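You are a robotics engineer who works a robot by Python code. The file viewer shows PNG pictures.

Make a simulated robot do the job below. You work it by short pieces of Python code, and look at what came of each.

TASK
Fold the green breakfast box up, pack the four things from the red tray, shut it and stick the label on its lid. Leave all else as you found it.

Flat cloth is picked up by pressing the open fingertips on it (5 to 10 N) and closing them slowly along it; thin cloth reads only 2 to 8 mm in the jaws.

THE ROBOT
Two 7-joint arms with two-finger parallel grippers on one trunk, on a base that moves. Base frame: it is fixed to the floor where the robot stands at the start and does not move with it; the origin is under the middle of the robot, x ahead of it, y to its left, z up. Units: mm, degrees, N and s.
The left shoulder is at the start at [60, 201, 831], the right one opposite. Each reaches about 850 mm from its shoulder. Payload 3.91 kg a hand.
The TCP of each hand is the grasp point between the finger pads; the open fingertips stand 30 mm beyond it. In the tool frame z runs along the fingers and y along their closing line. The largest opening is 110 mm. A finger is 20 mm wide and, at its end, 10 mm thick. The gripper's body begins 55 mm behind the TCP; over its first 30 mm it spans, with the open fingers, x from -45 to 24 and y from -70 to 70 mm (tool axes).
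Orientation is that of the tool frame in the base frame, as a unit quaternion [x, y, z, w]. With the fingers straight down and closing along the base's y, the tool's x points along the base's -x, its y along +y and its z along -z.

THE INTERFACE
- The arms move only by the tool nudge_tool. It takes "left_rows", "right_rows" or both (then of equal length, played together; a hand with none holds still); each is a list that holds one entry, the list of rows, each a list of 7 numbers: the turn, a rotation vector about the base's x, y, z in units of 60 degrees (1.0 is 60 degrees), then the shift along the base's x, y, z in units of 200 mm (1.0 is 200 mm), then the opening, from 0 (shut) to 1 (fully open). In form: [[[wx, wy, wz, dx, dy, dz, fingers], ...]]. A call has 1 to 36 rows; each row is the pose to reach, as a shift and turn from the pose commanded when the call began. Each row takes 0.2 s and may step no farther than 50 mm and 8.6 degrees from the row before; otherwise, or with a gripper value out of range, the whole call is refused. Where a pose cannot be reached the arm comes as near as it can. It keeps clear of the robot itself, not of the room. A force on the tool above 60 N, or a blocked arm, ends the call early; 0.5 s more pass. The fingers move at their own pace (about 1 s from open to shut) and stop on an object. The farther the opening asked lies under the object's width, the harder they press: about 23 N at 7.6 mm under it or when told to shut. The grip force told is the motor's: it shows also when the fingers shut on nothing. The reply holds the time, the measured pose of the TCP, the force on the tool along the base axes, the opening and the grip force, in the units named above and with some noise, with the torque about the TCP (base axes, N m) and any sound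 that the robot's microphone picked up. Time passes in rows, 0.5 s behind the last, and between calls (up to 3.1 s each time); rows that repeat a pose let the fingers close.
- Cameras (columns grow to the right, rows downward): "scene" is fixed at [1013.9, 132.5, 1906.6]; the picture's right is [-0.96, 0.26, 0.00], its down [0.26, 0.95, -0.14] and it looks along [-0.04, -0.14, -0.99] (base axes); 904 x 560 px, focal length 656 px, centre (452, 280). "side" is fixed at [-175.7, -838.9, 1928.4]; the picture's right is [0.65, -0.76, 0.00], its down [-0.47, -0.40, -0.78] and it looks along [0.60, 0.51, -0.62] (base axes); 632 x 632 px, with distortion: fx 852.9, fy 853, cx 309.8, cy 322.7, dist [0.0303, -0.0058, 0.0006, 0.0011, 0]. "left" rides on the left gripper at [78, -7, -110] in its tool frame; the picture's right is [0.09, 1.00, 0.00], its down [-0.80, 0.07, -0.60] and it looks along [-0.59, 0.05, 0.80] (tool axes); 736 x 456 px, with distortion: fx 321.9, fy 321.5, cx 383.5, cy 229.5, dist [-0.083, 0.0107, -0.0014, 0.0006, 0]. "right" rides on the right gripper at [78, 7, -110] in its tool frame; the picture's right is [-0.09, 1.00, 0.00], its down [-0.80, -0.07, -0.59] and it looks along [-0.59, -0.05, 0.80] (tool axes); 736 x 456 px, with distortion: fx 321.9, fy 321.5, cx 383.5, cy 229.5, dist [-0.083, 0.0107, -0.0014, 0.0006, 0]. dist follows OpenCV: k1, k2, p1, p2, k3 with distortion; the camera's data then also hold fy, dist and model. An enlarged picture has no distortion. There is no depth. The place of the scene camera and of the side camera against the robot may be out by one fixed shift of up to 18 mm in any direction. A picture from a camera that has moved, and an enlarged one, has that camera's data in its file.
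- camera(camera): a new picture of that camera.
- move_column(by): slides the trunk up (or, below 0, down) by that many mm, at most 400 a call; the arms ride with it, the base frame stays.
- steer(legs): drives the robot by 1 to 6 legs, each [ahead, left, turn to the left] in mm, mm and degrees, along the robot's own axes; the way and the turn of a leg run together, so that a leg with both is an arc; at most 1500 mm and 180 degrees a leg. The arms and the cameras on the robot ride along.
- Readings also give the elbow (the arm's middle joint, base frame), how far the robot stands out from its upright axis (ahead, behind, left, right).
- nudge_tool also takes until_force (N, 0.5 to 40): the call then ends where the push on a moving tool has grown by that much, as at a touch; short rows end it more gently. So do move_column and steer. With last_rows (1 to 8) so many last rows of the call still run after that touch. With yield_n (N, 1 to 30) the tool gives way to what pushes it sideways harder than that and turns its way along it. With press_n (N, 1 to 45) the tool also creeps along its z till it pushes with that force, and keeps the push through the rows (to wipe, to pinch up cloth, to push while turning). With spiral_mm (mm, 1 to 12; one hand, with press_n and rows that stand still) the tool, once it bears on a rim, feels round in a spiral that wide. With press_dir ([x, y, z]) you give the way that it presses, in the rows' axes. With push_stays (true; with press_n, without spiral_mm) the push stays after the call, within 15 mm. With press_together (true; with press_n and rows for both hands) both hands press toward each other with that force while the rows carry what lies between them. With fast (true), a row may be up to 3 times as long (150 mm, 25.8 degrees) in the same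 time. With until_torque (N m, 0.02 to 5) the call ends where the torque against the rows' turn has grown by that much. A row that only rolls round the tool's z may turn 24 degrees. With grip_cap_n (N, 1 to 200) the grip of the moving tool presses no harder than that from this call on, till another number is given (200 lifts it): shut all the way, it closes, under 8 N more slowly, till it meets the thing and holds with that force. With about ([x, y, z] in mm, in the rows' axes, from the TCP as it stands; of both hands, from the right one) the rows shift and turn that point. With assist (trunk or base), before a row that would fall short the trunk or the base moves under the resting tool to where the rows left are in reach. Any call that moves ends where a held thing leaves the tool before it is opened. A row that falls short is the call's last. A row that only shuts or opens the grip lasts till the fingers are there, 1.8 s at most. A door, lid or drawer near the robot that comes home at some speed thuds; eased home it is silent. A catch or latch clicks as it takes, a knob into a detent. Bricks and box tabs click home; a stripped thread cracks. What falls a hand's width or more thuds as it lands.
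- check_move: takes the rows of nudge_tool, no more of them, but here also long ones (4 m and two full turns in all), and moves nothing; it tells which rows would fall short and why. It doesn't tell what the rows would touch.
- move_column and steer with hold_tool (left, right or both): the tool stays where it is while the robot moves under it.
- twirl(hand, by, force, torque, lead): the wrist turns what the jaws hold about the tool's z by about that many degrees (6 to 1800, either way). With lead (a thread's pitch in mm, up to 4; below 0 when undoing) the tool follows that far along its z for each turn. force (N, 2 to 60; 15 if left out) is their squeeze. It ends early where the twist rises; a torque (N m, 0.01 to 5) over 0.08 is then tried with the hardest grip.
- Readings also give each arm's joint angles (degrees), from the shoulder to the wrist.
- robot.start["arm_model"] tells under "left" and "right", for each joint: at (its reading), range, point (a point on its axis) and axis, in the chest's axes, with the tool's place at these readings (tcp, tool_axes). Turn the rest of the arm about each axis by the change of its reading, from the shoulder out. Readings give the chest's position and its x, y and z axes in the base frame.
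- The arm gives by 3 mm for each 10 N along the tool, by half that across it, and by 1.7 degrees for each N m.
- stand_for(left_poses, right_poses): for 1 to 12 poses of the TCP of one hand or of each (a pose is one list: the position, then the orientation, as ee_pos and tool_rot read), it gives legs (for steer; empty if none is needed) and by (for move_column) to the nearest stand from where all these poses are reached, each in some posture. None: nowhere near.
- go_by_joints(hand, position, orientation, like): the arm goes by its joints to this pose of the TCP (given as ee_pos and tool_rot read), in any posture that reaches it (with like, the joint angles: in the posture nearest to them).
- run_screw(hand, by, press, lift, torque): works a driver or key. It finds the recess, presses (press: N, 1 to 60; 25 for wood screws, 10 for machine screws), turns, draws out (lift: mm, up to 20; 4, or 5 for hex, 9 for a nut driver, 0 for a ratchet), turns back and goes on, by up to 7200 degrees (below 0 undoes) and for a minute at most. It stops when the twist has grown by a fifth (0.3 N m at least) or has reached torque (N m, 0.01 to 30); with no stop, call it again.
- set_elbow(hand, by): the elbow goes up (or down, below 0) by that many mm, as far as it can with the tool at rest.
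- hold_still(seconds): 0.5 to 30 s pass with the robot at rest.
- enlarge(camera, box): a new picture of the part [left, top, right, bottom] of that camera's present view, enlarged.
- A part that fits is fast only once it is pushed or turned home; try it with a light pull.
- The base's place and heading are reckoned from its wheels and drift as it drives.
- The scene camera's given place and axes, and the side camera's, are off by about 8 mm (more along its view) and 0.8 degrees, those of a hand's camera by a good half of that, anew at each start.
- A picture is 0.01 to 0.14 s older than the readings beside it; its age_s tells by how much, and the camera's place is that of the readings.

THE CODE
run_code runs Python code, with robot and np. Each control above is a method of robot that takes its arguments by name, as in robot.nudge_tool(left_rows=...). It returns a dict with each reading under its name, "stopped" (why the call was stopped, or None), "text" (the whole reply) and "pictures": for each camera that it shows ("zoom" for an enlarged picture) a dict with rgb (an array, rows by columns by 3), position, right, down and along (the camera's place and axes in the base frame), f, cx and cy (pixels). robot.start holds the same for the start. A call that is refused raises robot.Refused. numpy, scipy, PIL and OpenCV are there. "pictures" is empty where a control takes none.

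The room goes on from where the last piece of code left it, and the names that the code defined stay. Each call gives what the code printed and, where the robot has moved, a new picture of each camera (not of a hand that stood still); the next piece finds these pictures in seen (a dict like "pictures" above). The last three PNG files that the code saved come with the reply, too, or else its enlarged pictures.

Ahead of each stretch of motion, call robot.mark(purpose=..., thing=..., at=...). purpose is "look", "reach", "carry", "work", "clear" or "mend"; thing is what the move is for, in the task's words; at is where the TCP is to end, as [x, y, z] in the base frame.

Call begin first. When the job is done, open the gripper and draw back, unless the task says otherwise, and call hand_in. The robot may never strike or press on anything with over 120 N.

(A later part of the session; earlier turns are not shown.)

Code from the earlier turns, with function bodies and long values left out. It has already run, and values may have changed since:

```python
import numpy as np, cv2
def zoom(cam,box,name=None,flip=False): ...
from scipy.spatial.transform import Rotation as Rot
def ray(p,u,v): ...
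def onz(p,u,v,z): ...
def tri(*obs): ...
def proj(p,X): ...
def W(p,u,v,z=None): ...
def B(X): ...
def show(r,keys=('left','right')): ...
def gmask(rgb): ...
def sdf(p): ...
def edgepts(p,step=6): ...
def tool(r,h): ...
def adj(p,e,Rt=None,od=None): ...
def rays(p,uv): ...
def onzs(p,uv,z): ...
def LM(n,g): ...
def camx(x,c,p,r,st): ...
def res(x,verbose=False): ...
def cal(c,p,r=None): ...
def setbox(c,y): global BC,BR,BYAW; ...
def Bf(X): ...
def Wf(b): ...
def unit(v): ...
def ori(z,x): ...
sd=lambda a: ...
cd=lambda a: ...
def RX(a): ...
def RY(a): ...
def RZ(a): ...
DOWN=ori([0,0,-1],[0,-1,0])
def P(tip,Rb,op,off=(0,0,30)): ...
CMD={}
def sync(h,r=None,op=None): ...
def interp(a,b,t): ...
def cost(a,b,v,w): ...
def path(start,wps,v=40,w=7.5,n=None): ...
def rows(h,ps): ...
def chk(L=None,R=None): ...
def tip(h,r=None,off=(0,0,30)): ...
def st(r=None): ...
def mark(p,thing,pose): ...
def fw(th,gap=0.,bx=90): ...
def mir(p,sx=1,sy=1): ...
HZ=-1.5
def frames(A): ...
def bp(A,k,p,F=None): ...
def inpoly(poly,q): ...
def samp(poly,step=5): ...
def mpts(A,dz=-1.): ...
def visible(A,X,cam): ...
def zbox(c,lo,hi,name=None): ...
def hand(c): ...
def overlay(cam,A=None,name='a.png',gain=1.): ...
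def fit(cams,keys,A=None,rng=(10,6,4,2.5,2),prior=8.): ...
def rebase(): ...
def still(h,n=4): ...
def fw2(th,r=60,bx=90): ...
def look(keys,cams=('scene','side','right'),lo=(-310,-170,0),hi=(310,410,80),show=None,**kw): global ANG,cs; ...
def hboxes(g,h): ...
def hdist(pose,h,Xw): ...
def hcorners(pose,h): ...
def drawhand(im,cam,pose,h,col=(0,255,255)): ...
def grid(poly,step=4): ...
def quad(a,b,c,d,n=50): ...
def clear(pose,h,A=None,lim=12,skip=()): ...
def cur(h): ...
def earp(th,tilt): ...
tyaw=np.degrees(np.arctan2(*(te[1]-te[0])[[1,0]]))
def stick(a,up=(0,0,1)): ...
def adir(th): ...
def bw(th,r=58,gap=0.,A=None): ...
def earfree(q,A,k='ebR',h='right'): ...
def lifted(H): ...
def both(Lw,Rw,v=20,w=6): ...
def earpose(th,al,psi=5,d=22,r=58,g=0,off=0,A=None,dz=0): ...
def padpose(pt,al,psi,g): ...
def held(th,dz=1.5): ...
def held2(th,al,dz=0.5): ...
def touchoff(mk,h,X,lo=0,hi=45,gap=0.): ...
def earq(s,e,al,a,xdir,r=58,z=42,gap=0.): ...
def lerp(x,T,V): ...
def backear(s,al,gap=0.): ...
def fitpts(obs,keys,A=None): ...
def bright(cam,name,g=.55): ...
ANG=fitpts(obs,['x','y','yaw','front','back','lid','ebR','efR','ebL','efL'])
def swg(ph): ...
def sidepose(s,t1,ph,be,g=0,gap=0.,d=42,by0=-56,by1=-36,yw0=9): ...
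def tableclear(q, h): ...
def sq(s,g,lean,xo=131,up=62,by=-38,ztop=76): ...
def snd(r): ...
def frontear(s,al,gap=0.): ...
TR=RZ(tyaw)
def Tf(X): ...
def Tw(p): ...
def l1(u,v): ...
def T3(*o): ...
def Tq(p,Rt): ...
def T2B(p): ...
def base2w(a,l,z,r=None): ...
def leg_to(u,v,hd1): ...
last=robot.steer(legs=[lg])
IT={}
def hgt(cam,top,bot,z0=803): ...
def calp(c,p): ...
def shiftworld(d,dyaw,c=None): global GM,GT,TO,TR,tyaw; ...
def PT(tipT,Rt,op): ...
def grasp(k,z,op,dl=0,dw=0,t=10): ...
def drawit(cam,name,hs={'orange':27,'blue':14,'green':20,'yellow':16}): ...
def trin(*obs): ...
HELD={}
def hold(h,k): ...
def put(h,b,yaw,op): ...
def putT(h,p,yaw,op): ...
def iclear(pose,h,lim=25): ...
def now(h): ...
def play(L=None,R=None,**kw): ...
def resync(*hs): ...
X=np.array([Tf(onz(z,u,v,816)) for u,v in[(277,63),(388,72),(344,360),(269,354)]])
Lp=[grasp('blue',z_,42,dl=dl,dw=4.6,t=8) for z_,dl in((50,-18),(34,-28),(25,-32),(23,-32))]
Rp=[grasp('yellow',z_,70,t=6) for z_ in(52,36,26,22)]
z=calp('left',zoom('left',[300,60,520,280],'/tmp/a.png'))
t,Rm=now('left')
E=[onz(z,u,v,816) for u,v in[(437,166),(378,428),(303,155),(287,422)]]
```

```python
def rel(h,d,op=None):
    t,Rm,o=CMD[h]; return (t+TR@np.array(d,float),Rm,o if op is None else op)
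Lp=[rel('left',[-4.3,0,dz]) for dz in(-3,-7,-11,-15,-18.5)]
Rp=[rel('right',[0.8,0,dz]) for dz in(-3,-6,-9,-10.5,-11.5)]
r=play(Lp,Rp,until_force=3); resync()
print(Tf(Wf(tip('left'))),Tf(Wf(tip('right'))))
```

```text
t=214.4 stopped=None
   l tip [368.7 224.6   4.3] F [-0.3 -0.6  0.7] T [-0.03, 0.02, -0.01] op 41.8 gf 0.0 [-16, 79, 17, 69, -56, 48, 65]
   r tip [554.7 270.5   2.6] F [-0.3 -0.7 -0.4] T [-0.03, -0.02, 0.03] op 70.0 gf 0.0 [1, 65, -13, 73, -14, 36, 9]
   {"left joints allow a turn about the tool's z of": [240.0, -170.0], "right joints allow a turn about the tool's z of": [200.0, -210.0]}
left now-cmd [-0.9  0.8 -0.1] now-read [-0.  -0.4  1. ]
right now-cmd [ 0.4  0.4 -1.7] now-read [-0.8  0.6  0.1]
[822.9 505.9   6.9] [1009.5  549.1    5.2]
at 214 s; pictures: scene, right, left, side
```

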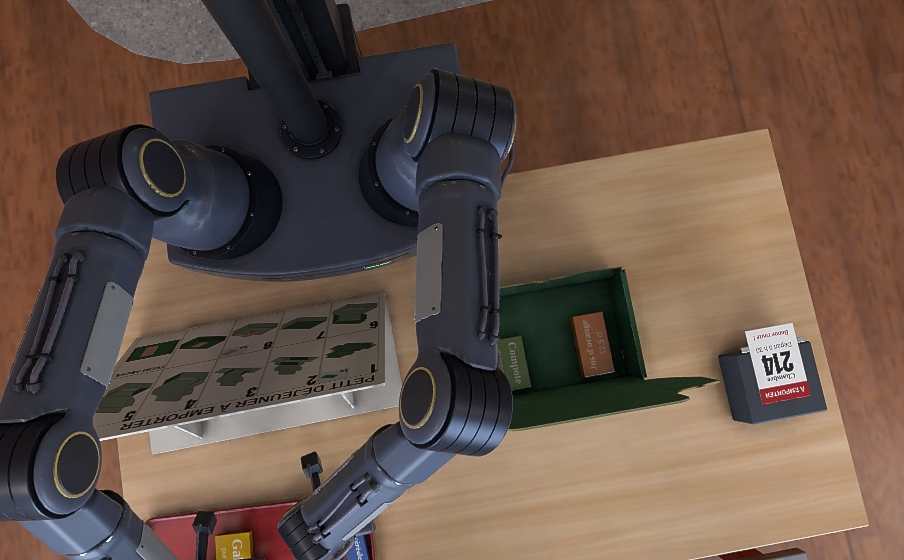

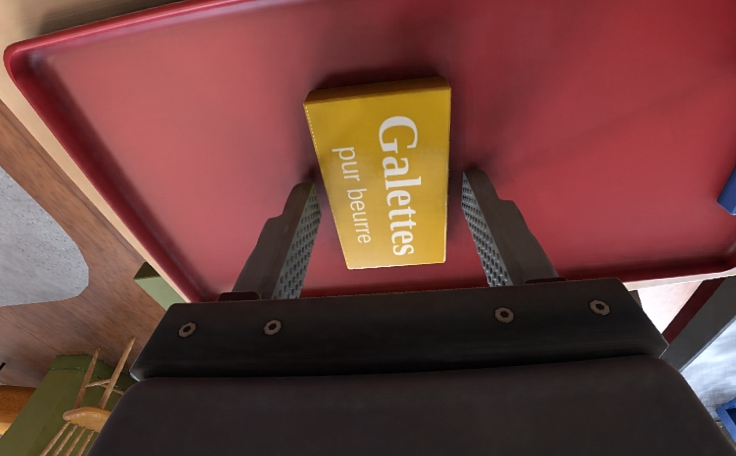

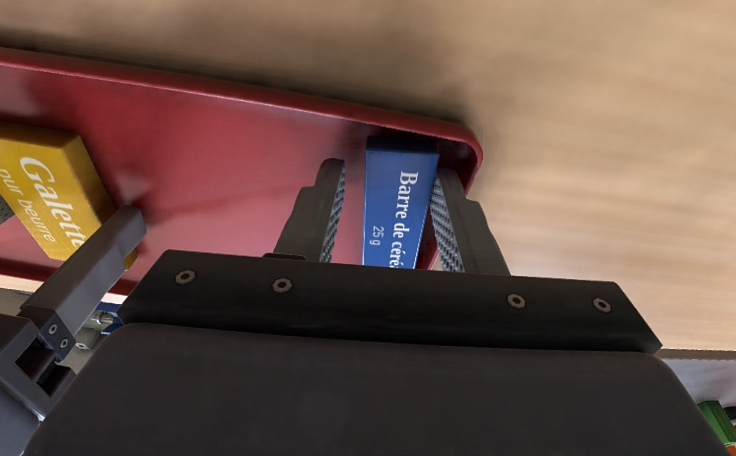

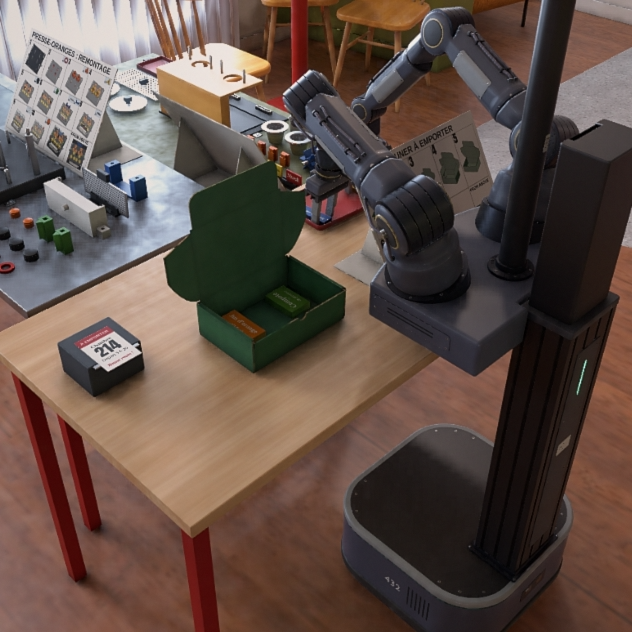

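```python
r=play([rel('left',[0,0,0],24)]*3,[rel('right',[0,0,0.7],47)]*3)
IT['blue']['wyaw']=tyaw+2.0
hold('left','blue'); hold('right','yellow')
Lw=[putT('left',[821,538,70],2,24),putT('left',[800,505,200],-10,24),putT('left',[740,425,285],-35,24),putT('left',[665,320,295],-60,24),putT('left',[580,262,255],-80,24),putT('left',[500,245,180],-90,24),put('left',[18,-42,105],-90,24)]
s=putT('left',[822,538,18],2,24); Lp=[s]+path(s,Lw,v=45)
Rw=[putT('right',[1009,545,70],-5,47),putT('right',[995,500,210],-4,47),putT('right',[950,430,295],-2,47),putT('right',[860,370,305],0,47)]
s=putT('right',[1009,547,18],-4.8,47); Rp=[s]+path(s,Rw,n=len(Lp)-1)
for a,b in zip(Lp,Rp): print(Tf(a[0]).round(),clear(a,'left',lim=25),iclear(a,'left',30),'|',clear(b,'right',lim=25),iclear(b,'right',30),round(np.linalg.norm(a[0]-b[0])))
print(clear(put('left',[18,-43,0],-90,38),'left'))
chk(Lp+path(Lp[-1],[put('left',[18,-43,0],-90,24)]),Rp)
```

```text
t=216.0 stopped=None
   l tip [368.5 224.6   4.5] F [-0.4  0.8 -0.6] T [0.04, -0.05, -0.01] op 31.4 gf 22.9 [-16, 79, 17, 68, -56, 48, 64]
   r tip [554.4 271.2   4.6] F [ 1.4 -0.6  0.8] T [-0.05, 0.02, 0.02] op 53.4 gf 20.3 [1, 65, -13, 73, -14, 35, 9]
   {'left_mean force': [-0.21, -0.16, 0.31], 'right_mean force': [-0.04, -0.19, 0.81], "left joints allow a turn about the tool's z of": [240.0, -170.0], "right joints allow a turn about the tool's z of": [200.0, -210.0]}
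[823. 503.  50.] ['table/tip+ 19'] [] | ['table/tip+ 20'] [] 191
[822. 503.  95.] [] [] | [] [] 192
[815. 494. 137.] [] [] | [] [] 204
[805. 484. 179.] [] [] | [] [] 217
[796. 473. 221.] [] [] | [] [] 230
[778. 454. 251.] [] [] | [] [] 250
[756. 432. 276.] [] [] | [] [] 273
[734. 410. 301.] [] [] | [] [] 296
[711. 386. 318.] [] [] | [] [] 319
[686. 359. 321.] [] [] | [] [] 339
[661. 331. 324.] [] [] | [] [] 356
[635. 303. 327.] [] [] | [] [] 375
[603. 286. 313.] [] ['card 24'] | [] [] 396
[570. 268. 298.] [] [] | [] [] 419
[537. 255. 279.] [] [] | [] [] 438
[504. 250. 249.] [] [] | [] [] 451
[472. 246. 219.] [] [] | [] [] 467
[451. 245. 181.] [] [] | [] [] 476
[434. 245. 140.] [] [] | [] [] 486
['floor/tip+ 1', 'front/fin- 7', 'front/rail 6', 'table/tip+ 4']
every row is in reach
at 216 s; pictures: scene, right, left, side
```

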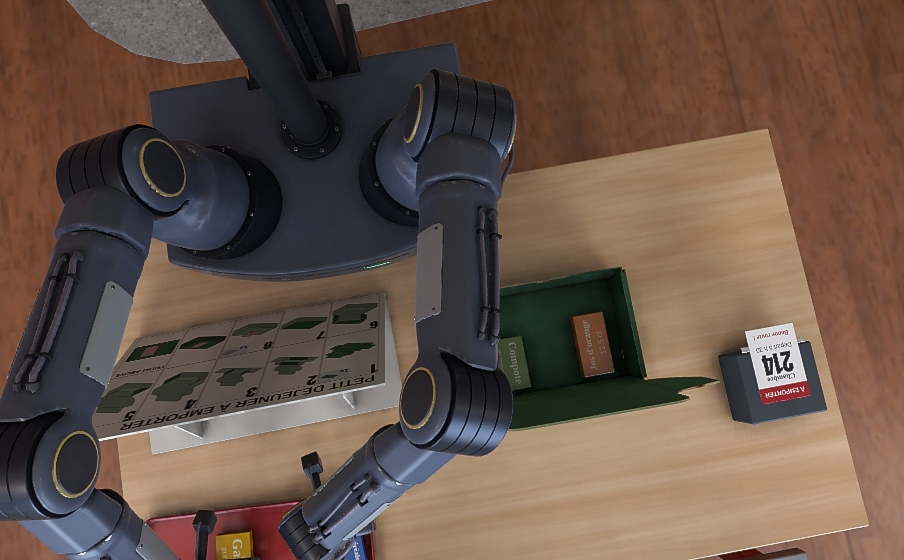

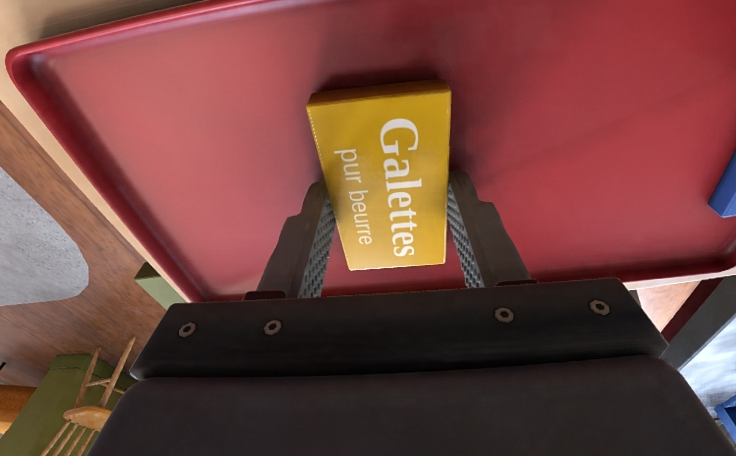

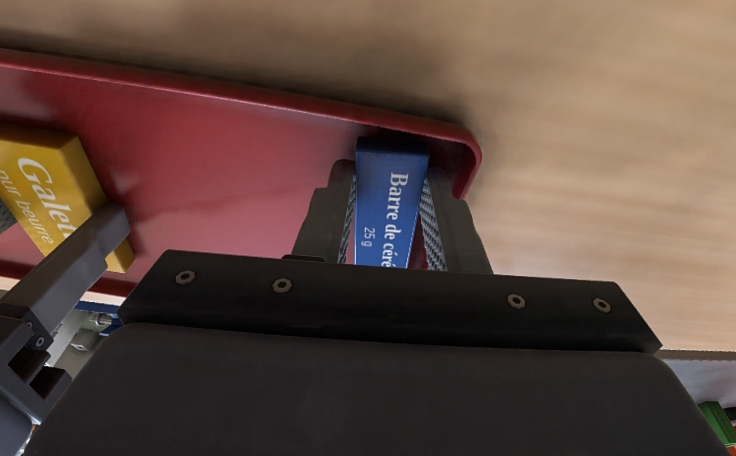

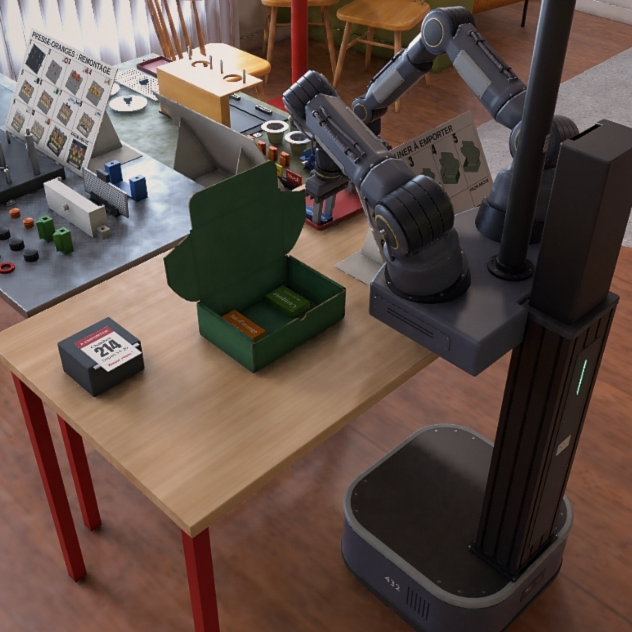

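```python
mark('carry','cereal bar into the green breakfast box',put('left',[18,-42,0],-90,24))
Lp2=Lp+[put('left',[18,-41,z_],-90,24) for z_ in(70,42,22,11)]
r=play(Lp2,Rp)
c=hand('left'); overlay(c,name='/tmp/a.png',gain=1.3)
```

```text
t=221.9 stopped=None
   l tip [-10.7 -36.9  10.7] F [ 0.3  0.  -0.3] T [0.04, 0.01, 0.0] op 31.4 gf 22.6 [42, 40, 6, 127, -67, 15, -62]
   r tip [407.   92.3 307.6] F [-0.2 -0.2  0.1] T [-0.0, 0.02, 0.0] op 53.4 gf 20.4 [-34, 19, -10, 104, -20, 62, 34]
   {"left joints allow a turn about the tool's z of": [120.0, -360.0], "right joints allow a turn about the tool's z of": [210.0, -220.0]}
at 222 s; pictures: scene, right, left, side, a.png
```

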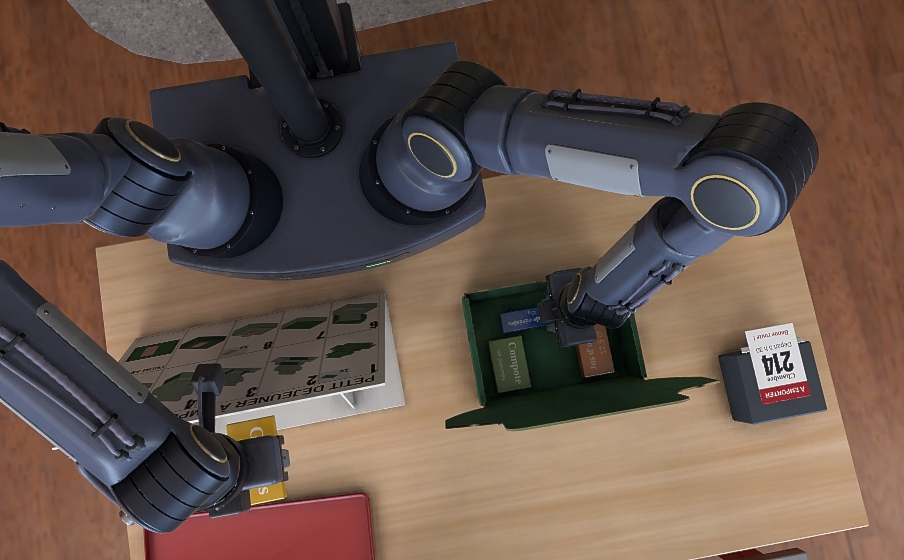

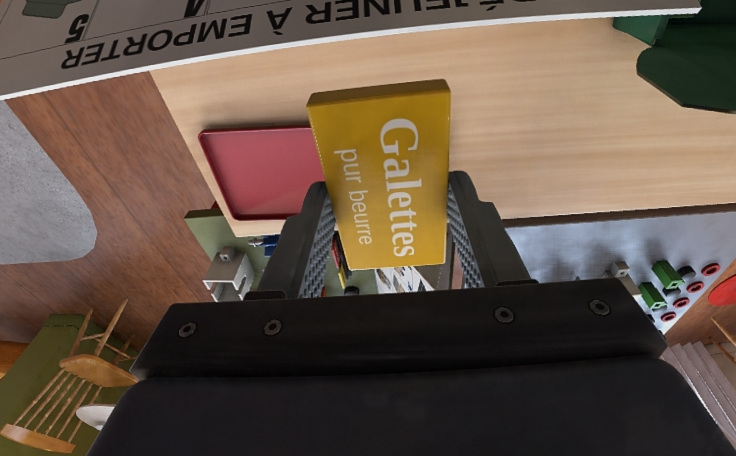

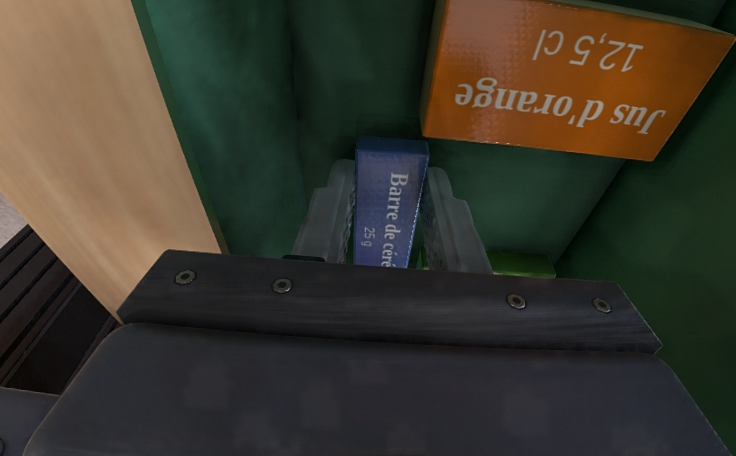

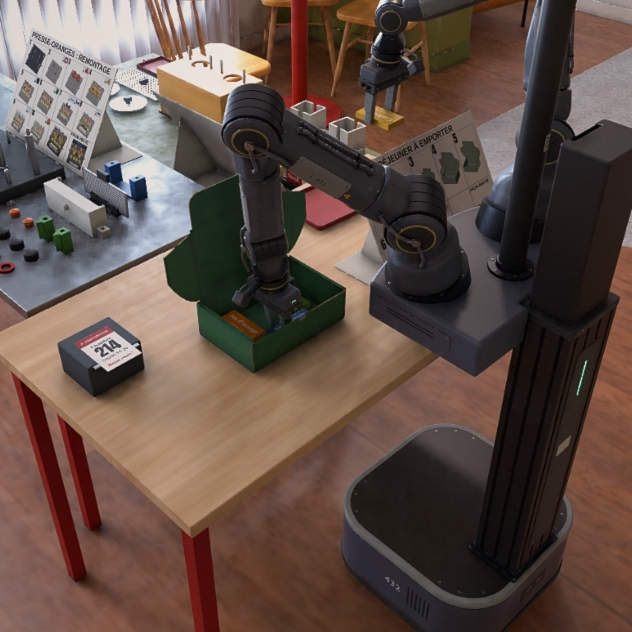

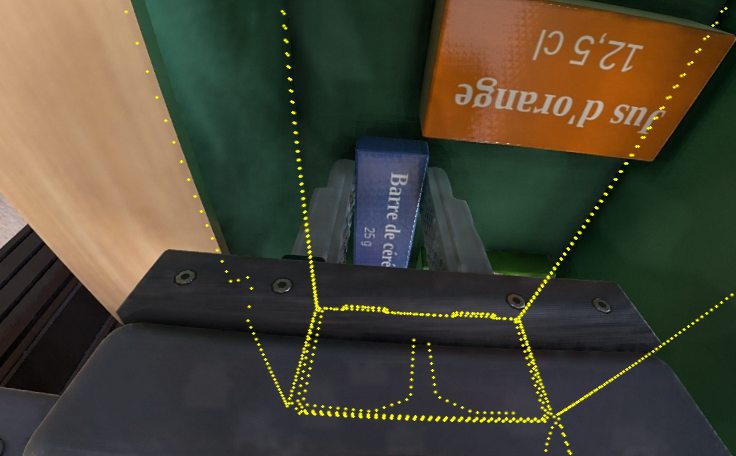

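```python
r=play([rel('left',[0,-4,dz]) for dz in(-4,-8,-12,-15)],until_force=3)
print(Bf(cur('left')[0]+cur('left')[1]@HELD['left']['c']))
lt=tip('left'); Rl=BR.T@cur('left')[1]; p0=P(lt,Rl,39)
Lp=[p0,p0]+path(p0,[P(lt+[-6,0,92],Rl,39),P([-80,-50,200],RZ(-60)@RX(8)@DOWN,39),P([-170,-60,290],RZ(-20)@RX(8)@DOWN,39)],v=42)
Rw=[putT('right',[760,335,305],0,47),putT('right',[665,300,295],0,47),putT('right',[580,280,250],0,47),put('right',[30,5,160],0,47),put('right',[0,20,95],0,47),put('right',[-1,27,45],0,47)]
Rp=[CMD['right']]*5+path(CMD['right'],Rw,v=42)
Lp+=[Lp[-1]]*(len(Rp)-len(Lp))
for a,b in zip(Lp,Rp): print(Tf(b[0]).round(),clear(a,'left',lim=6),'|',clear(b,'right',lim=25),iclear(b,'right',25),round(np.linalg.norm(a[0]-b[0])))
chk(Lp+[Lp[-1]]*2,Rp+path(Rp[-1],[put('right',[-1,28,0],0,47)],n=2))
```

```text
t=223.2 stopped=stopped in row 4 (left hand): the force on the tool changed by as much as was asked; the commanded pose now lies on the row's line, as far along as the tool got
   l tip [ -9.9 -43.6   4.4] F [-0.1  0.8 -0.5] T [0.01, 0.0, -0.02] op 31.4 gf 22.5 [40, 41, 2, 128, -70, 12, -60]
   r tip [406.9  92.3 307.8] F [ 0.7 -0.7 -0.2] T [0.01, 0.02, 0.0] op 53.4 gf 20.2 [-34, 19, -10, 104, -20, 62, 34]
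   {"left joints allow a turn about the tool's z of": [120.0, -360.0], 'stopped in row 4 (left hand)': "the force on the tool changed by as much as was asked; the commanded pose now lies on the row's line, as far along as the tool got"}
[ 20.9 -43.8   1.8]
[860. 370. 338.] ['floor/tip+ 3', 'front/fin- 6', 'table/tip+ 5'] | [] [] 535
[860. 370. 338.] ['floor/tip+ 3', 'front/fin- 6', 'table/tip+ 5'] | [] [] 535
[860. 370. 338.] [] | [] [] 515
[860. 370. 338.] [] | [] [] 498
[860. 370. 338.] [] | [] [] 497
[822. 356. 338.] [] | [] [] 464
[784. 343. 338.] [] | [] [] 433
[746. 330. 336.] [] | [] [] 401
[709. 316. 332.] [] | [] [] 371
[671. 302. 328.] [] | [] [] 344
[636. 293. 312.] [] | [] [] 318
[601. 285. 294.] [] | [] [] 296
[568. 281. 273.] [] | [] [] 281
[538. 284. 246.] [] | [] [] 277
[508. 288. 220.] [] | [] [] 259
[480. 291. 192.] [] | [] [] 248
[463. 300. 157.] [] | [] [] 259
[451. 308. 120.] [] | [] ['back 23', 'lid 22'] 278
[450. 313.  80.] [] | [] ['back 14', 'lid 24'] 309
every row is in reach
at 223 s; pictures: scene, left, side
```

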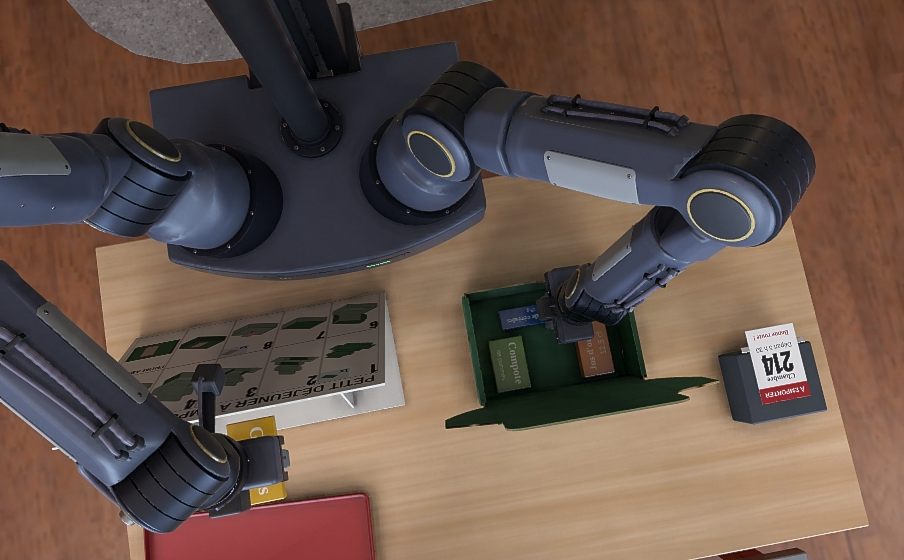

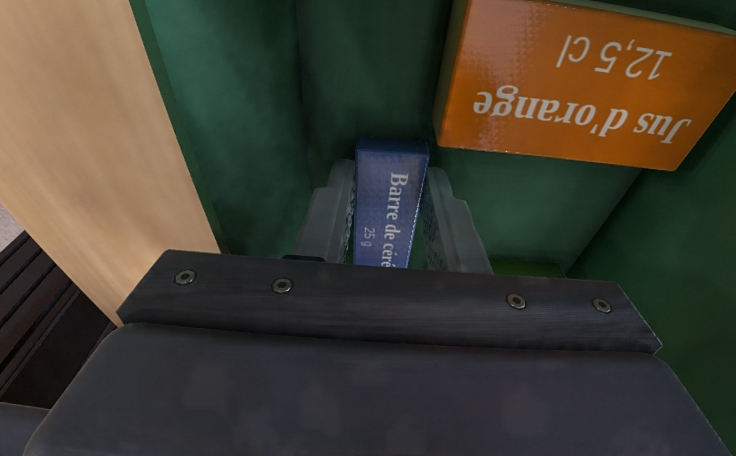

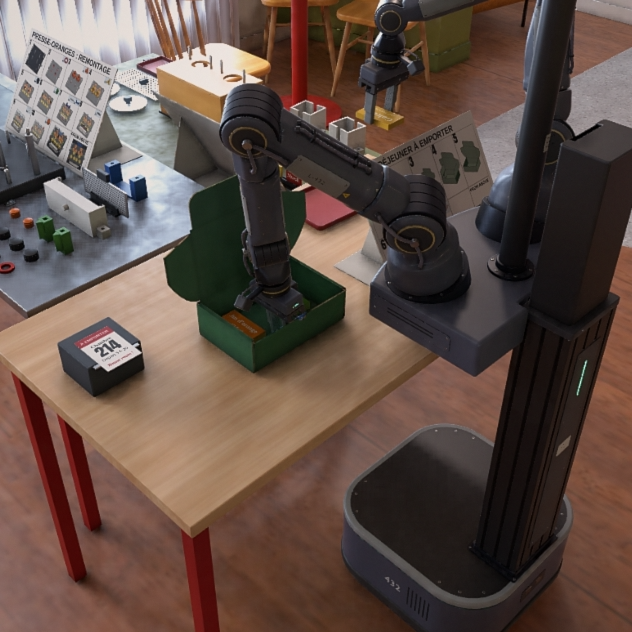

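```python
mark('clear','cereal bar',Lp[-1])
r=play(Lp[:5],quiet=True)
mark('carry','galettes into the green breakfast box',put('right',[-1,28,0],0,47))
r=play(Lp[5:],Rp[5:])
print('elbows',Tf(last['left_elbow']),Tf(last['right_elbow']))
c=hand('right'); bright(c,'/tmp/a.png',1.6)
```

```text
{"left joints allow a turn about the tool's z of": [110.0, -360.0]}
t=228.4 stopped=None
   l tip [-172.1  -60.8  290. ] F [ 0.4 -0.1 -0.2] T [0.01, 0.0, 0.01] op 39.2 gf 0.0 [75, -6, 23, 108, -2, 59, -73]
   r tip [-2.3 26.1 50.2] F [-0.8  0.4 -0.3] T [-0.02, -0.0, 0.0] op 53.4 gf 19.5 [-60, 88, -2, 54, -16, 54, 71]
   {"left joints allow a turn about the tool's z of": [100.0, -250.0], "right joints allow a turn about the tool's z of": [120.0, -260.0]}
elbows [469.1  10.6 672.8] [687.6 183.4 457.5]
at 228 s; pictures: scene, right, left, side, a.png
```

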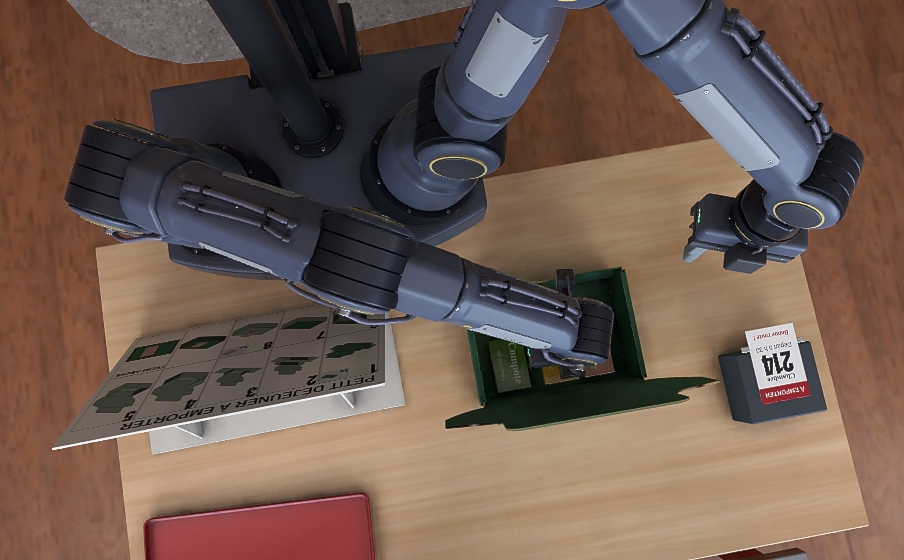

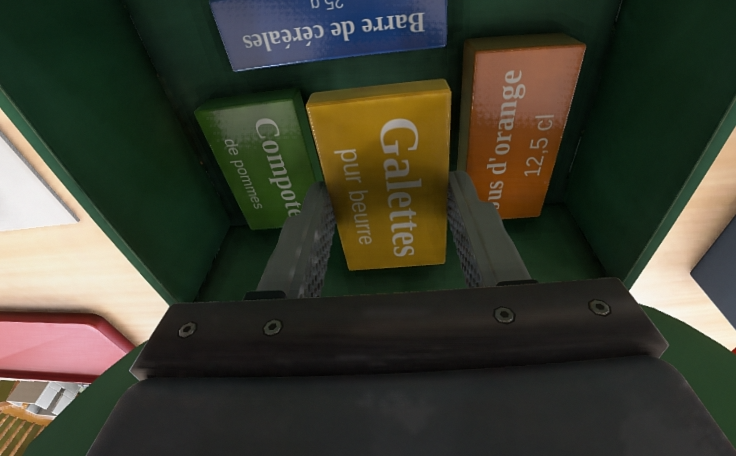

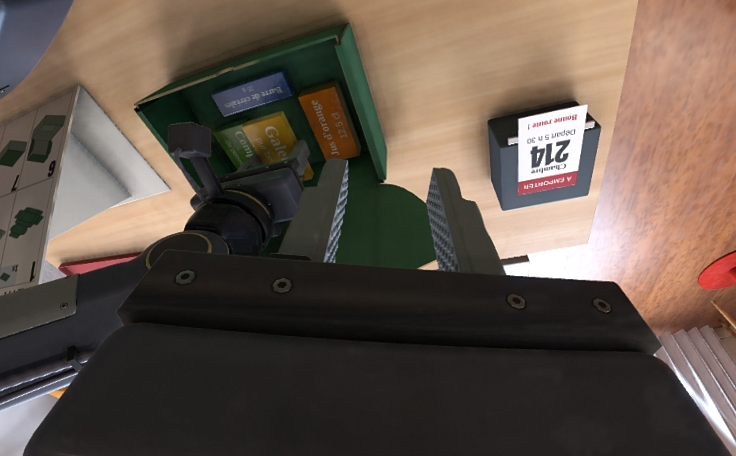

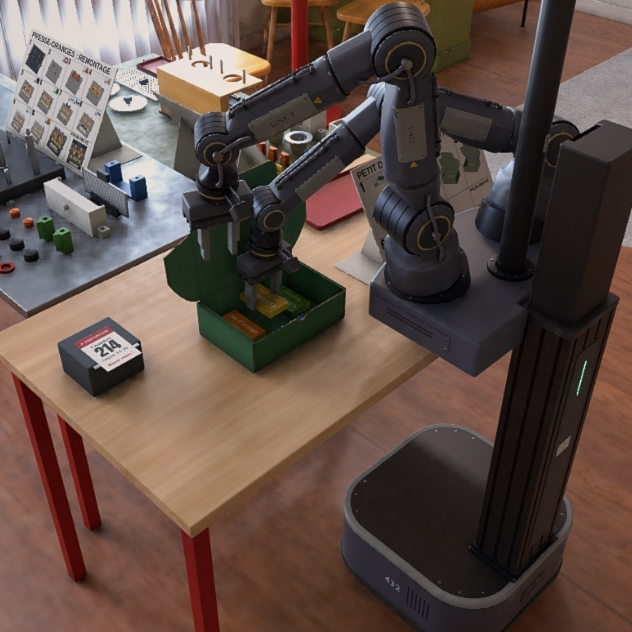

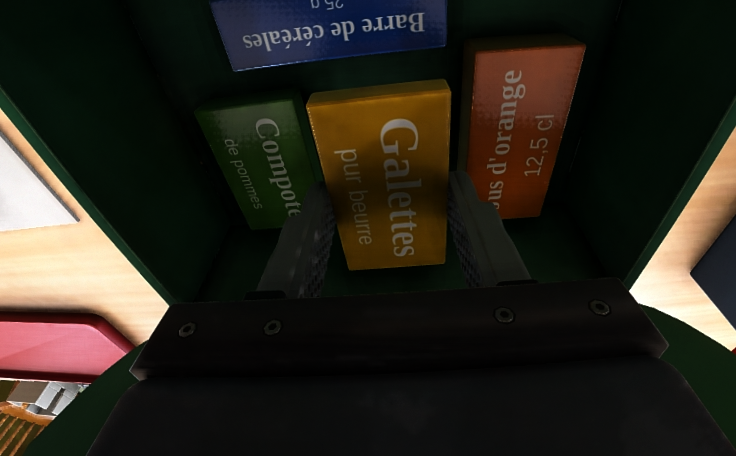

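```python
t,Rm=now('right'); print('tip',Bf(t+Rm@[0,0,30.]), 'cmd',Bf(CMD['right'][0]+CMD['right'][1]@[0,0,30.]))
print('green',[Bf(onz(c,u,v,802.6+19)).round(1) for u,v in[(195,110),(292,98),(250,229)]], Bf(onz(c,301,88,803.6)))
print('orange',[Bf(onz(c,u,v,802.6+26)).round(1) for u,v in[(475,52),(585,45),(541,215),(468,160)]],Bf(onz(c,464,40,803.6)))
print('blue',[Bf(onz(c,u,v,802.6+13)).round(1) for u,v in[(233,71),(445,46)]])
print('yellow',[Bf(onz(c,u,v,802.6+61)).round(1) for u,v in[(306,104),(451,92),(445,264),(349,270)]])
```

```text
tip [-3.2 27.5 51.8] cmd [-1.  29.5 47.7]
green [array([ 93.3, -12.1,  19. ]), array([ 41.6, -11.9,  19. ]), array([94.8, 70.9, 19. ])] [ 40.9 -10.6   1. ]
orange [array([-44.7, -26.4,  26. ]), array([-93. , -26.4,  26. ]), array([-94.8,  71. ,  26. ]), array([-45.4,  27.6,  26. ])] [-44.9 -26.    1. ]
blue [array([ 68.9, -26.5,  13. ]), array([-33.7, -26.7,  13. ])]
yellow [array([ 23.8, -23.2,  61. ]), array([-28.7, -22.5,  61. ]), array([-29.5,  70.4,  61. ]), array([23.5, 70.2, 61. ])]
at 228 s; pictures: none, as the robot has not moved
```

```python
r=play(None,[rel('right',[0.7,3,dz]) for dz in(-10,-18,-24,-30,-36,-42,-47,-51,-54)],until_force=3)
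print(Bf(cur('right')[0]+cur('right')[1]@HELD['right']['c']))
```

```text
t=231.1 stopped=stopped in row 9 (right hand): the force on the tool changed by as much as was asked; the commanded pose now lies on the row's line, as far along as the tool got
   l tip [-172.2  -60.7  289.9] F [-0.1  0.5 -0.4] T [0.0, 0.0, -0.01] op 39.2 gf 0.0 [75, -6, 23, 108, -2, 59, -73]
   r tip [-0.4 32.6  2.8] F [-0.6 -0.4  0.2] T [-0.02, -0.03, -0.01] op 53.4 gf 20.3 [-59, 94, -3, 51, -16, 52, 70]
   {"right joints allow a turn about the tool's z of": [120.0, -260.0], 'stopped in row 9 (right hand)': "the force on the tool changed by as much as was asked; the commanded pose now lies on the row's line, as far along as the tool got"}
[-0.4 30.1  0.1]
at 231 s; pictures: scene, right, side
```

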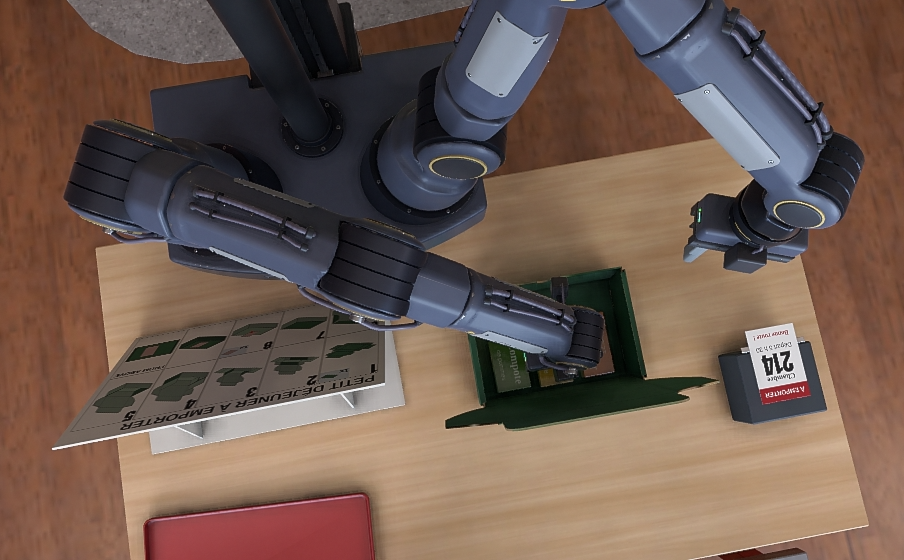

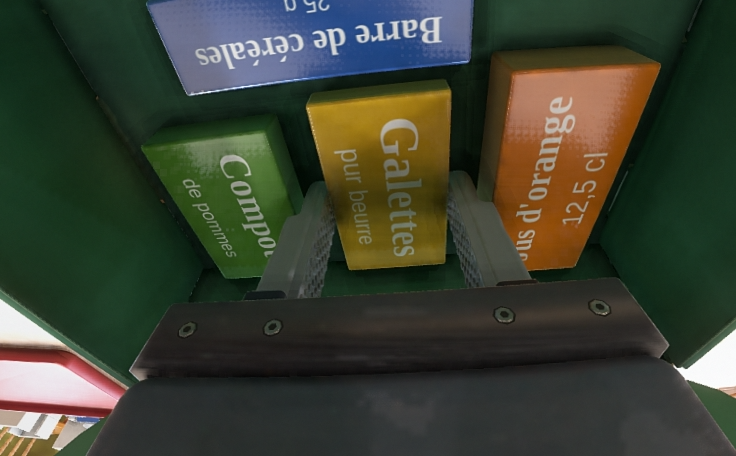

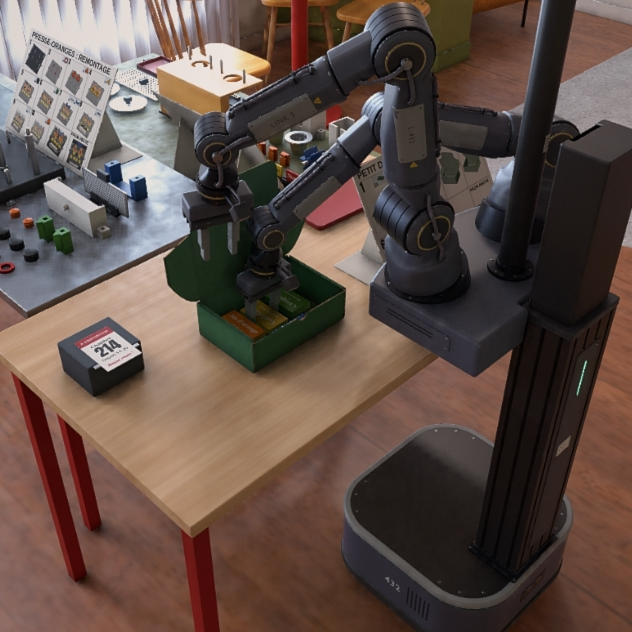

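```python
from scipy.optimize import least_squares
AM=robot.start['arm_model']
def fk(h,q):
    m=AM[h]; R_=np.eye(3); t=np.zeros(3); pts=[]
    for i in range(7):
        a=np.array(m['axis'][i]); p=np.array(m['point'][i]); pts.append(R_@p+t)
        M=Rot.from_rotvec(a/np.linalg.norm(a)*np.radians(q[i]-m['at'][i])).as_matrix(); t=t+R_@(p-M@p); R_=R_@M
    return R_@np.array(m['tcp'])+t,R_@np.array(m['tool_axes']).T,np.array(pts)
def chest(u,v,z=346,hd=0): return Tw([u,v,z]),RZ(90+tyaw+hd)
def ik(h,pose,ch,q0,w=.15):
    c,Rc=ch; t=(pose[0]-c)@Rc; Rm=Rc.T@pose[1]; rg=np.array(AM[h]['range'])
    def f(q):
        a,b,_=fk(h,q); return np.r_[a-t,np.degrees(Rot.from_matrix(b@Rm.T).as_rotvec())*3,(q-q0)*w*.1]
    s=least_squares(f,np.clip(q0,rg[:,0]+1,rg[:,1]-1),bounds=(rg[:,0],rg[:,1])); return s.x,np.linalg.norm(s.fun[:6]),fk(h,s.x)[2]@Rc.T+c
for h in('left','right'):
    a,b,_=fk(h,last[h+'_joint angles']); Rc=np.array(last['chest axes']).T; print(Rc@a+last['chest position']-last[h+'_ee_pos'])
def flap(s,phi,lid,op,back=None,inc=12,D=46,r=120,out=0,A=None):
    """pinch pose on the dust flap, s=-1 left, +1 right"""
    k='dfR' if s>0 else 'dfL'; A={**(A or ANG),k:phi,'lid':lid}
    if back is not None: A['back']=back
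    Rp,tp=frames(A)[k]; z=-np.array([s*sd(inc),cd(inc),0.]); x=np.array([s*cd(inc),-sd(inc),0.])
    p=np.array([s*(119+D),162+r,HZ])-z*out
    return P(Rp@p+tp,Rp@np.c_[x,np.cross(z,x),z],op)
ANG.update(x=0.,y=0.,yaw=0.); print(HZ,ANG)
seq=[(0,0,60),(0,0,0),(30,0,0),(60,0,0),(93,5,0),(93,30,0),(93,58,0),(93,58,50)]
for v in(-230,-270):
  ch=chest(450,v)
  for h,s in(('left',-1),('right',1)):
    q=np.array([0,40,0,70,0,70,0.])
    for phi,lid,out in seq:
        p=flap(s,phi,lid,4,out=out); q,e,pts=ik(h,p,ch,q)
        print(v,h,phi,lid,q.round().astype(int),round(e,1),'wrist',Tf(pts[5]).round(),clear(p,h,{**ANG,'dfL':phi,'dfR':phi,'lid':lid},lim=20,skip=('dfL','dfR')) if v==-230 else '')
```

```text
[ 0.  -1.3  0.7]
[-0.2 -1.1  1.1]
-1.5 {'front': 84.8110709899235, 'back': 86.59799176466883, 'lid': 0, 'tuck': 0, 'efR': 90, 'ebR': 90, 'outR': 90, 'spR': 0.0, 'inR': 180, 'dfR': 0.0, 'efL': 90, 'ebL': 90, 'outL': 90, 'spL': 0.0, 'inL': 180, 'dfL': 0.0, 'x': 0.0, 'y': 0.0, 'yaw': 0.0, 'z': 0, 'pitch': 0, 'roll': 0}
-230 left 0 0 [  2  53  12  49 -17  83 -82] 0.0 wrist [226. 403. 487.] []
-230 left 0 0 [  3  56  11  55 -18  74 -81] 0.0 wrist [239. 399. 428.] []
-230 left 30 0 [ -2  48   3  71 -14  60 -50] 0.0 wrist [251. 351. 431.] []
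-230 left 60 0 [-12  44  -7  80 -12  51 -18] 0.0 wrist [285. 316. 433.] []
-230 left 93 5 [-30  44 -24  90 -10  40  21] 0.0 wrist [337. 272. 426.] ['tuck/motor 19']
-230 left 93 30 [-51  48 -44 121   1 -11  21] 0.0 wrist [335. 136. 349.] ['tuck/motor 19']
-230 left 93 58 [-50  81 -37 132  23 -70  31] 0.0 wrist [333.  37. 204.] ['tuck/motor 19', 'outL/tip+ 19', 'spL/tip+ 19', 'inL/tip+ 19']
-230 left 93 58 [-55  80 -34 141  27 -75  32] 0.0 wrist [333.  -9. 224.] []
-230 right 0 0 [  3  52  12  52 -17  82 -80] 0.0 wrist [679. 396. 487.] []
-230 right 0 0 [  4  55  11  57 -18  73 -79] 0.0 wrist [666. 393. 428.] []
-230 right 30 0 [ -1  47   3  73 -14  59 -49] 0.0 wrist [653. 346. 431.] []
-230 right 60 0 [-12  43  -7  82 -13  51 -16] 0.0 wrist [618. 312. 433.] []
-230 right 93 5 [-30  44 -24  91 -11  40  23] 0.0 wrist [565. 269. 426.] ['tuck/motor 19']
-230 right 93 30 [-52  49 -46 122   1 -11  24] 0.0 wrist [563. 132. 349.] ['tuck/motor 19']
-230 right 93 58 [-53  83 -38 132  25 -68  34] 0.0 wrist [561.  34. 205.] ['tuck/motor 19', 'outR/tip- 19', 'spR/tip- 19', 'inR/tip- 19']
-230 right 93 58 [-58  81 -35 141  30 -72  35] 0.0 wrist [560. -12. 224.] []
-270 left 0 0 [ -1  64   6  28 -13  92 -86] 0.0 wrist [226. 403. 487.] 
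-270 left 0 0 [  0  65   6  37 -14  82 -85] 0.0 wrist [239. 399. 428.] 
-270 left 30 0 [ -4  55  -1  58 -10  66 -54] 0.0 wrist [251. 351. 431.] 
-270 left 60 0 [-13  50 -11  69  -7  56 -22] 0.0 wrist [285. 316. 433.] 
-270 left 93 5 [-29  50 -26  80  -4  44  15] 0.0 wrist [337. 272. 426.] 
-270 left 93 30 [-45  50 -41 113   3  -7  17] 0.0 wrist [335. 136. 349.] 
-270 left 93 58 [-45  77 -37 126  19 -66  25] 0.0 wrist [333.  37. 204.] 
-270 left 93 58 [-49  75 -35 135  22 -71  26] 0.0 wrist [333.  -9. 224.] 
-270 right 0 0 [  0  62   7  32 -14  90 -84] 0.0 wrist [679. 396. 487.] 
-270 right 0 0 [  1  63   7  40 -14  81 -83] 0.0 wrist [666. 393. 428.] 
-270 right 30 0 [ -3  53   0  60 -10  65 -52] 0.0 wrist [653. 346. 431.] 
-270 right 60 0 [-13  49 -11  70  -8  55 -20] 0.0 wrist [618. 312. 433.] 
-270 right 93 5 [-29  49 -26  81  -5  44  17] 0.0 wrist [565. 269. 426.] 
-270 right 93 30 [-47  51 -43 114   2  -7  20] 0.0 wrist [563. 132. 349.] 
-270 right 93 58 [-48  79 -38 126  22 -64  28] 0.0 wrist [561.  34. 205.] 
-270 right 93 58 [-52  77 -36 135  25 -68  29] 0.0 wrist [560. -12. 224.]
at 231 s; pictures: none, as the robot has not moved
```

```python
rt=tip('right'); Rr=BR.T@cur('right')[1]; p0=P(rt,Rr,59.5)
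Rend=P([168,-60,290],RZ(20)@RX(8)@DOWN,40)
Rp=[p0,p0]+path(p0,[P(rt+[0,-3,60],Rr,59.5),P([40,0,160],Rr,50),Rend],v=42)
for b in Rp: print(clear(b,'right',lim=25),end=' ')
mark('clear','galettes',Rend)
r=play(None,Rp)
lg=leg_to(450,-255,90+tyaw); print(lg)
mark('reach','side flaps of the lid',flap(1,0,0,30))
last=robot.steer(legs=[lg],hold_tool='both'); sync('left'); sync('right'); print(last['text']); st()
print(Tf([*last['robot x, y, heading'][:2],800]))
```

```text
['floor/tip+ 2', 'lid/motor 20', 'table/tip+ 4'] ['floor/tip+ 2', 'lid/motor 20', 'table/tip+ 4'] ['lid/motor 25'] [] [] [] [] [] [] [] [] t=234.2 stopped=None
   l tip [-172.1  -61.   290. ] F [-0.7  0.9 -0.7] T [-0.02, -0.01, 0.01] op 39.2 gf 0.2 [75, -6, 23, 108, -2, 59, -73]
   r tip [165.8 -58.5 291.4] F [-1.1  0.1  0.1] T [0.02, -0.03, 0.0] op 40.2 gf 0.1 [-63, 35, 2, 101, -18, 59, 56]
   {"right joints allow a turn about the tool's z of": [140.0, -260.0]}
[-210.51202882722436, 304.7698693560083, 0.40329002070674846]
time_s: 242.5
left_ee_pos: [665.1, 76.1, 1122.6]
left_tool_rot: [-0.535, 0.842, 0.037, 0.06]
left_wrist_force: [0.9, 0.4, -0.9]
left_ft_torque: [-0.02, 0.02, 0.0]
left_opening: 39.2
left_finger_force: 0.0
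left_joint angles: [25.3, 28.9, 50.1, 97.8, -44.2, 68.6, 18.0]
left_elbow: [445.9, -176.6, 1399.7]
right_ee_pos: [1004.7, 48.8, 1124.3]
right_tool_rot: [0.788, -0.611, -0.056, -0.043]
right_wrist_force: [0.1, 0.2, 0.2]
right_ft_torque: [0.0, 0.0, 0.02]
right_opening: 40.2
right_finger_force: 0.0
right_joint angles: [-19.4, 21.6, -9.1, 97.9, -18.0, 57.6, -0.1]
right_elbow: [1083.1, -257.5, 1456.8]
trunk travel left (down, up): [-590.0, 0.0]
robot x, y, heading: [800.3, -410.3, 85.2]
stands out: [516.0, 287.0, 449.0, 335.0]
chest position: [798.9, -409.8, 1145.2]
chest axes: [[0.08, 0.9968, -0.0018], [-0.9968, 0.08, -0.0001], [0.0, 0.0018, 1.0]]
t=242.5 stopped=None
   l tip [-186.6  -64.9  290.3] F [ 0.9  0.5 -0.9] T [-0.02, 0.02, 0.0] op 39.2 gf 0.0 [25, 29, 50, 98, -44, 69, 18]
   r tip [151.  -56.5 292. ] F [0.1 0.2 0.2] T [0.0, 0.0, 0.02] op 40.2 gf 0.0 [-19, 22, -9, 98, -18, 58, 0]
[ 440.7 -251.7    0. ]
at 243 s; pictures: scene, right, left, side
```

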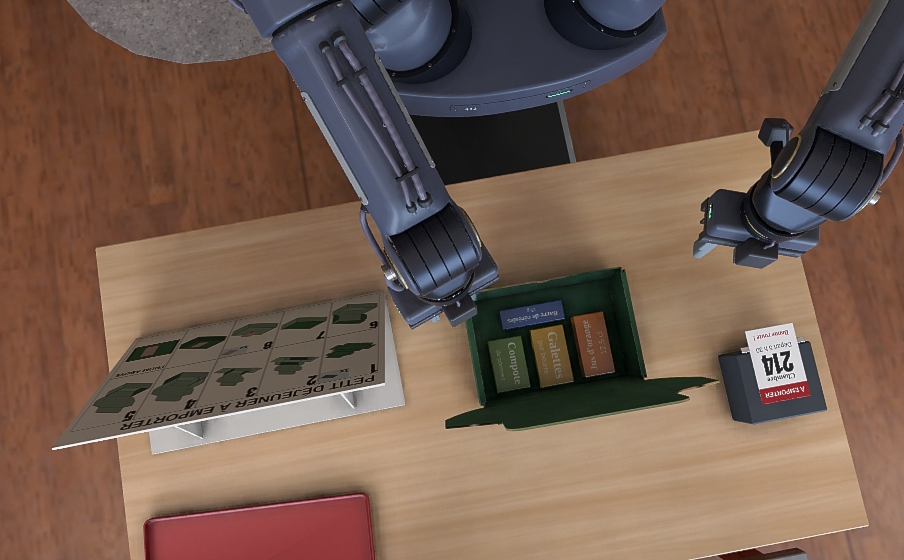

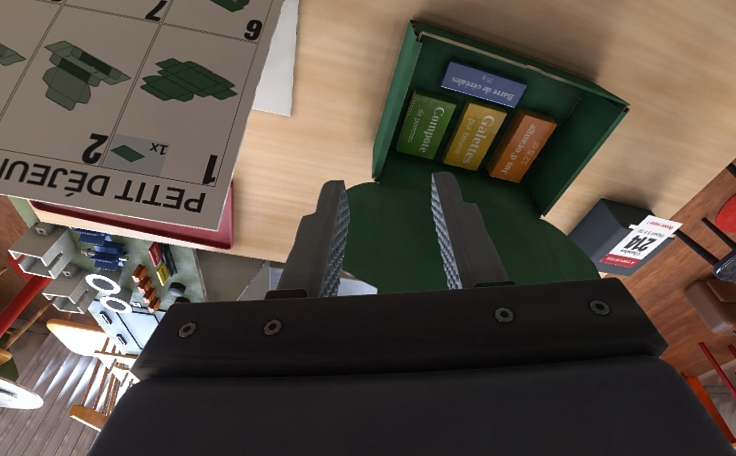

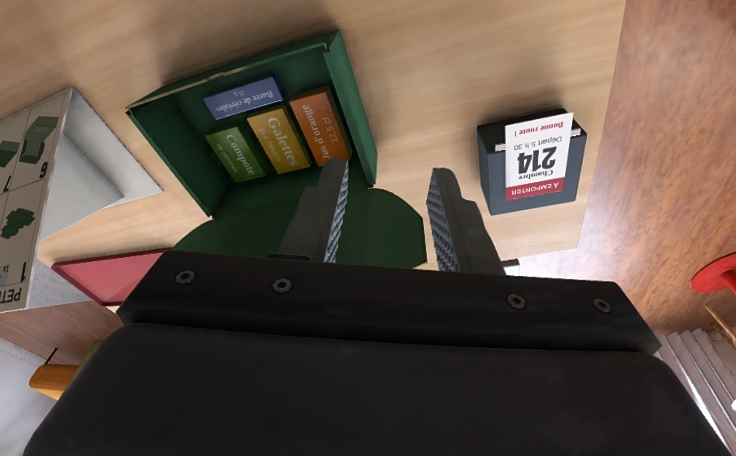

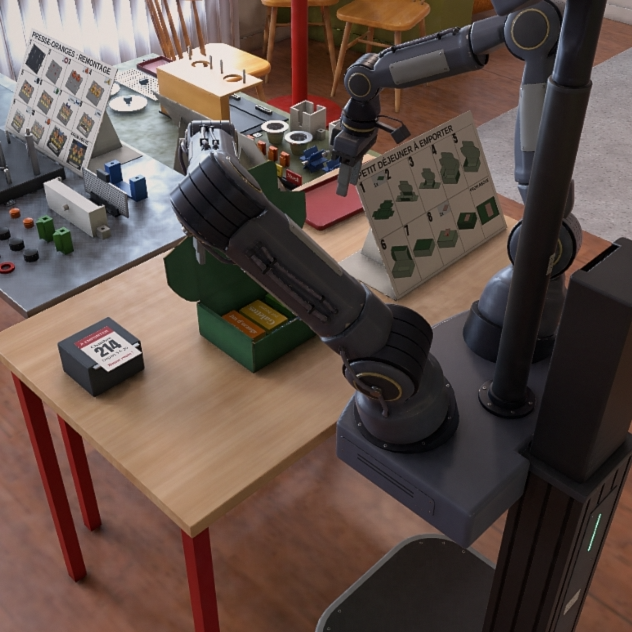

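```python
ANG.update(x=0.,y=0.,yaw=0.); A0=dict(ANG)
csF=[zbox(c,(-200,-100,0),(200,110,320)) for c in('scene','side')]
AF=fit(csF,['x','y','yaw'],A=A0,rng=(6,4,2.5,2))
AF2=fit(csF,['x','y','yaw','back','front'],A=AF,rng=(4,2.5,2))
csH=[hand('left'),hand('right')]
AH=fit(csH,['x','y','yaw'],A=A0,rng=(14,10,6,4,2.5,2))
for c in csH: fit([c],['x','y','yaw'],A=AH,rng=(4,2.5,2))
overlay(csH[0],AH,'/tmp/a.png',1.3); overlay(csH[1],AH,'/tmp/b.png',1.3); overlay(csF[0],AF,'/tmp/c.png',1.3)
```

```text
{'x': -0.8, 'y': 0.2, 'yaw': 0.1} n [940, 527] med 0.61
{'x': -0.8, 'y': 0.5, 'yaw': 0.1, 'back': 86.7, 'front': 86.8} n [912, 536] med 0.55
{'x': -3.9, 'y': 1.6, 'yaw': -0.2} n [898, 836] med 0.75
{'x': -4.5, 'y': 1.0, 'yaw': -0.1} n [898] med 0.69
{'x': -3.8, 'y': 1.8, 'yaw': -0.1} n [838] med 0.66
at 243 s; pictures: a.png, b.png, c.png
```

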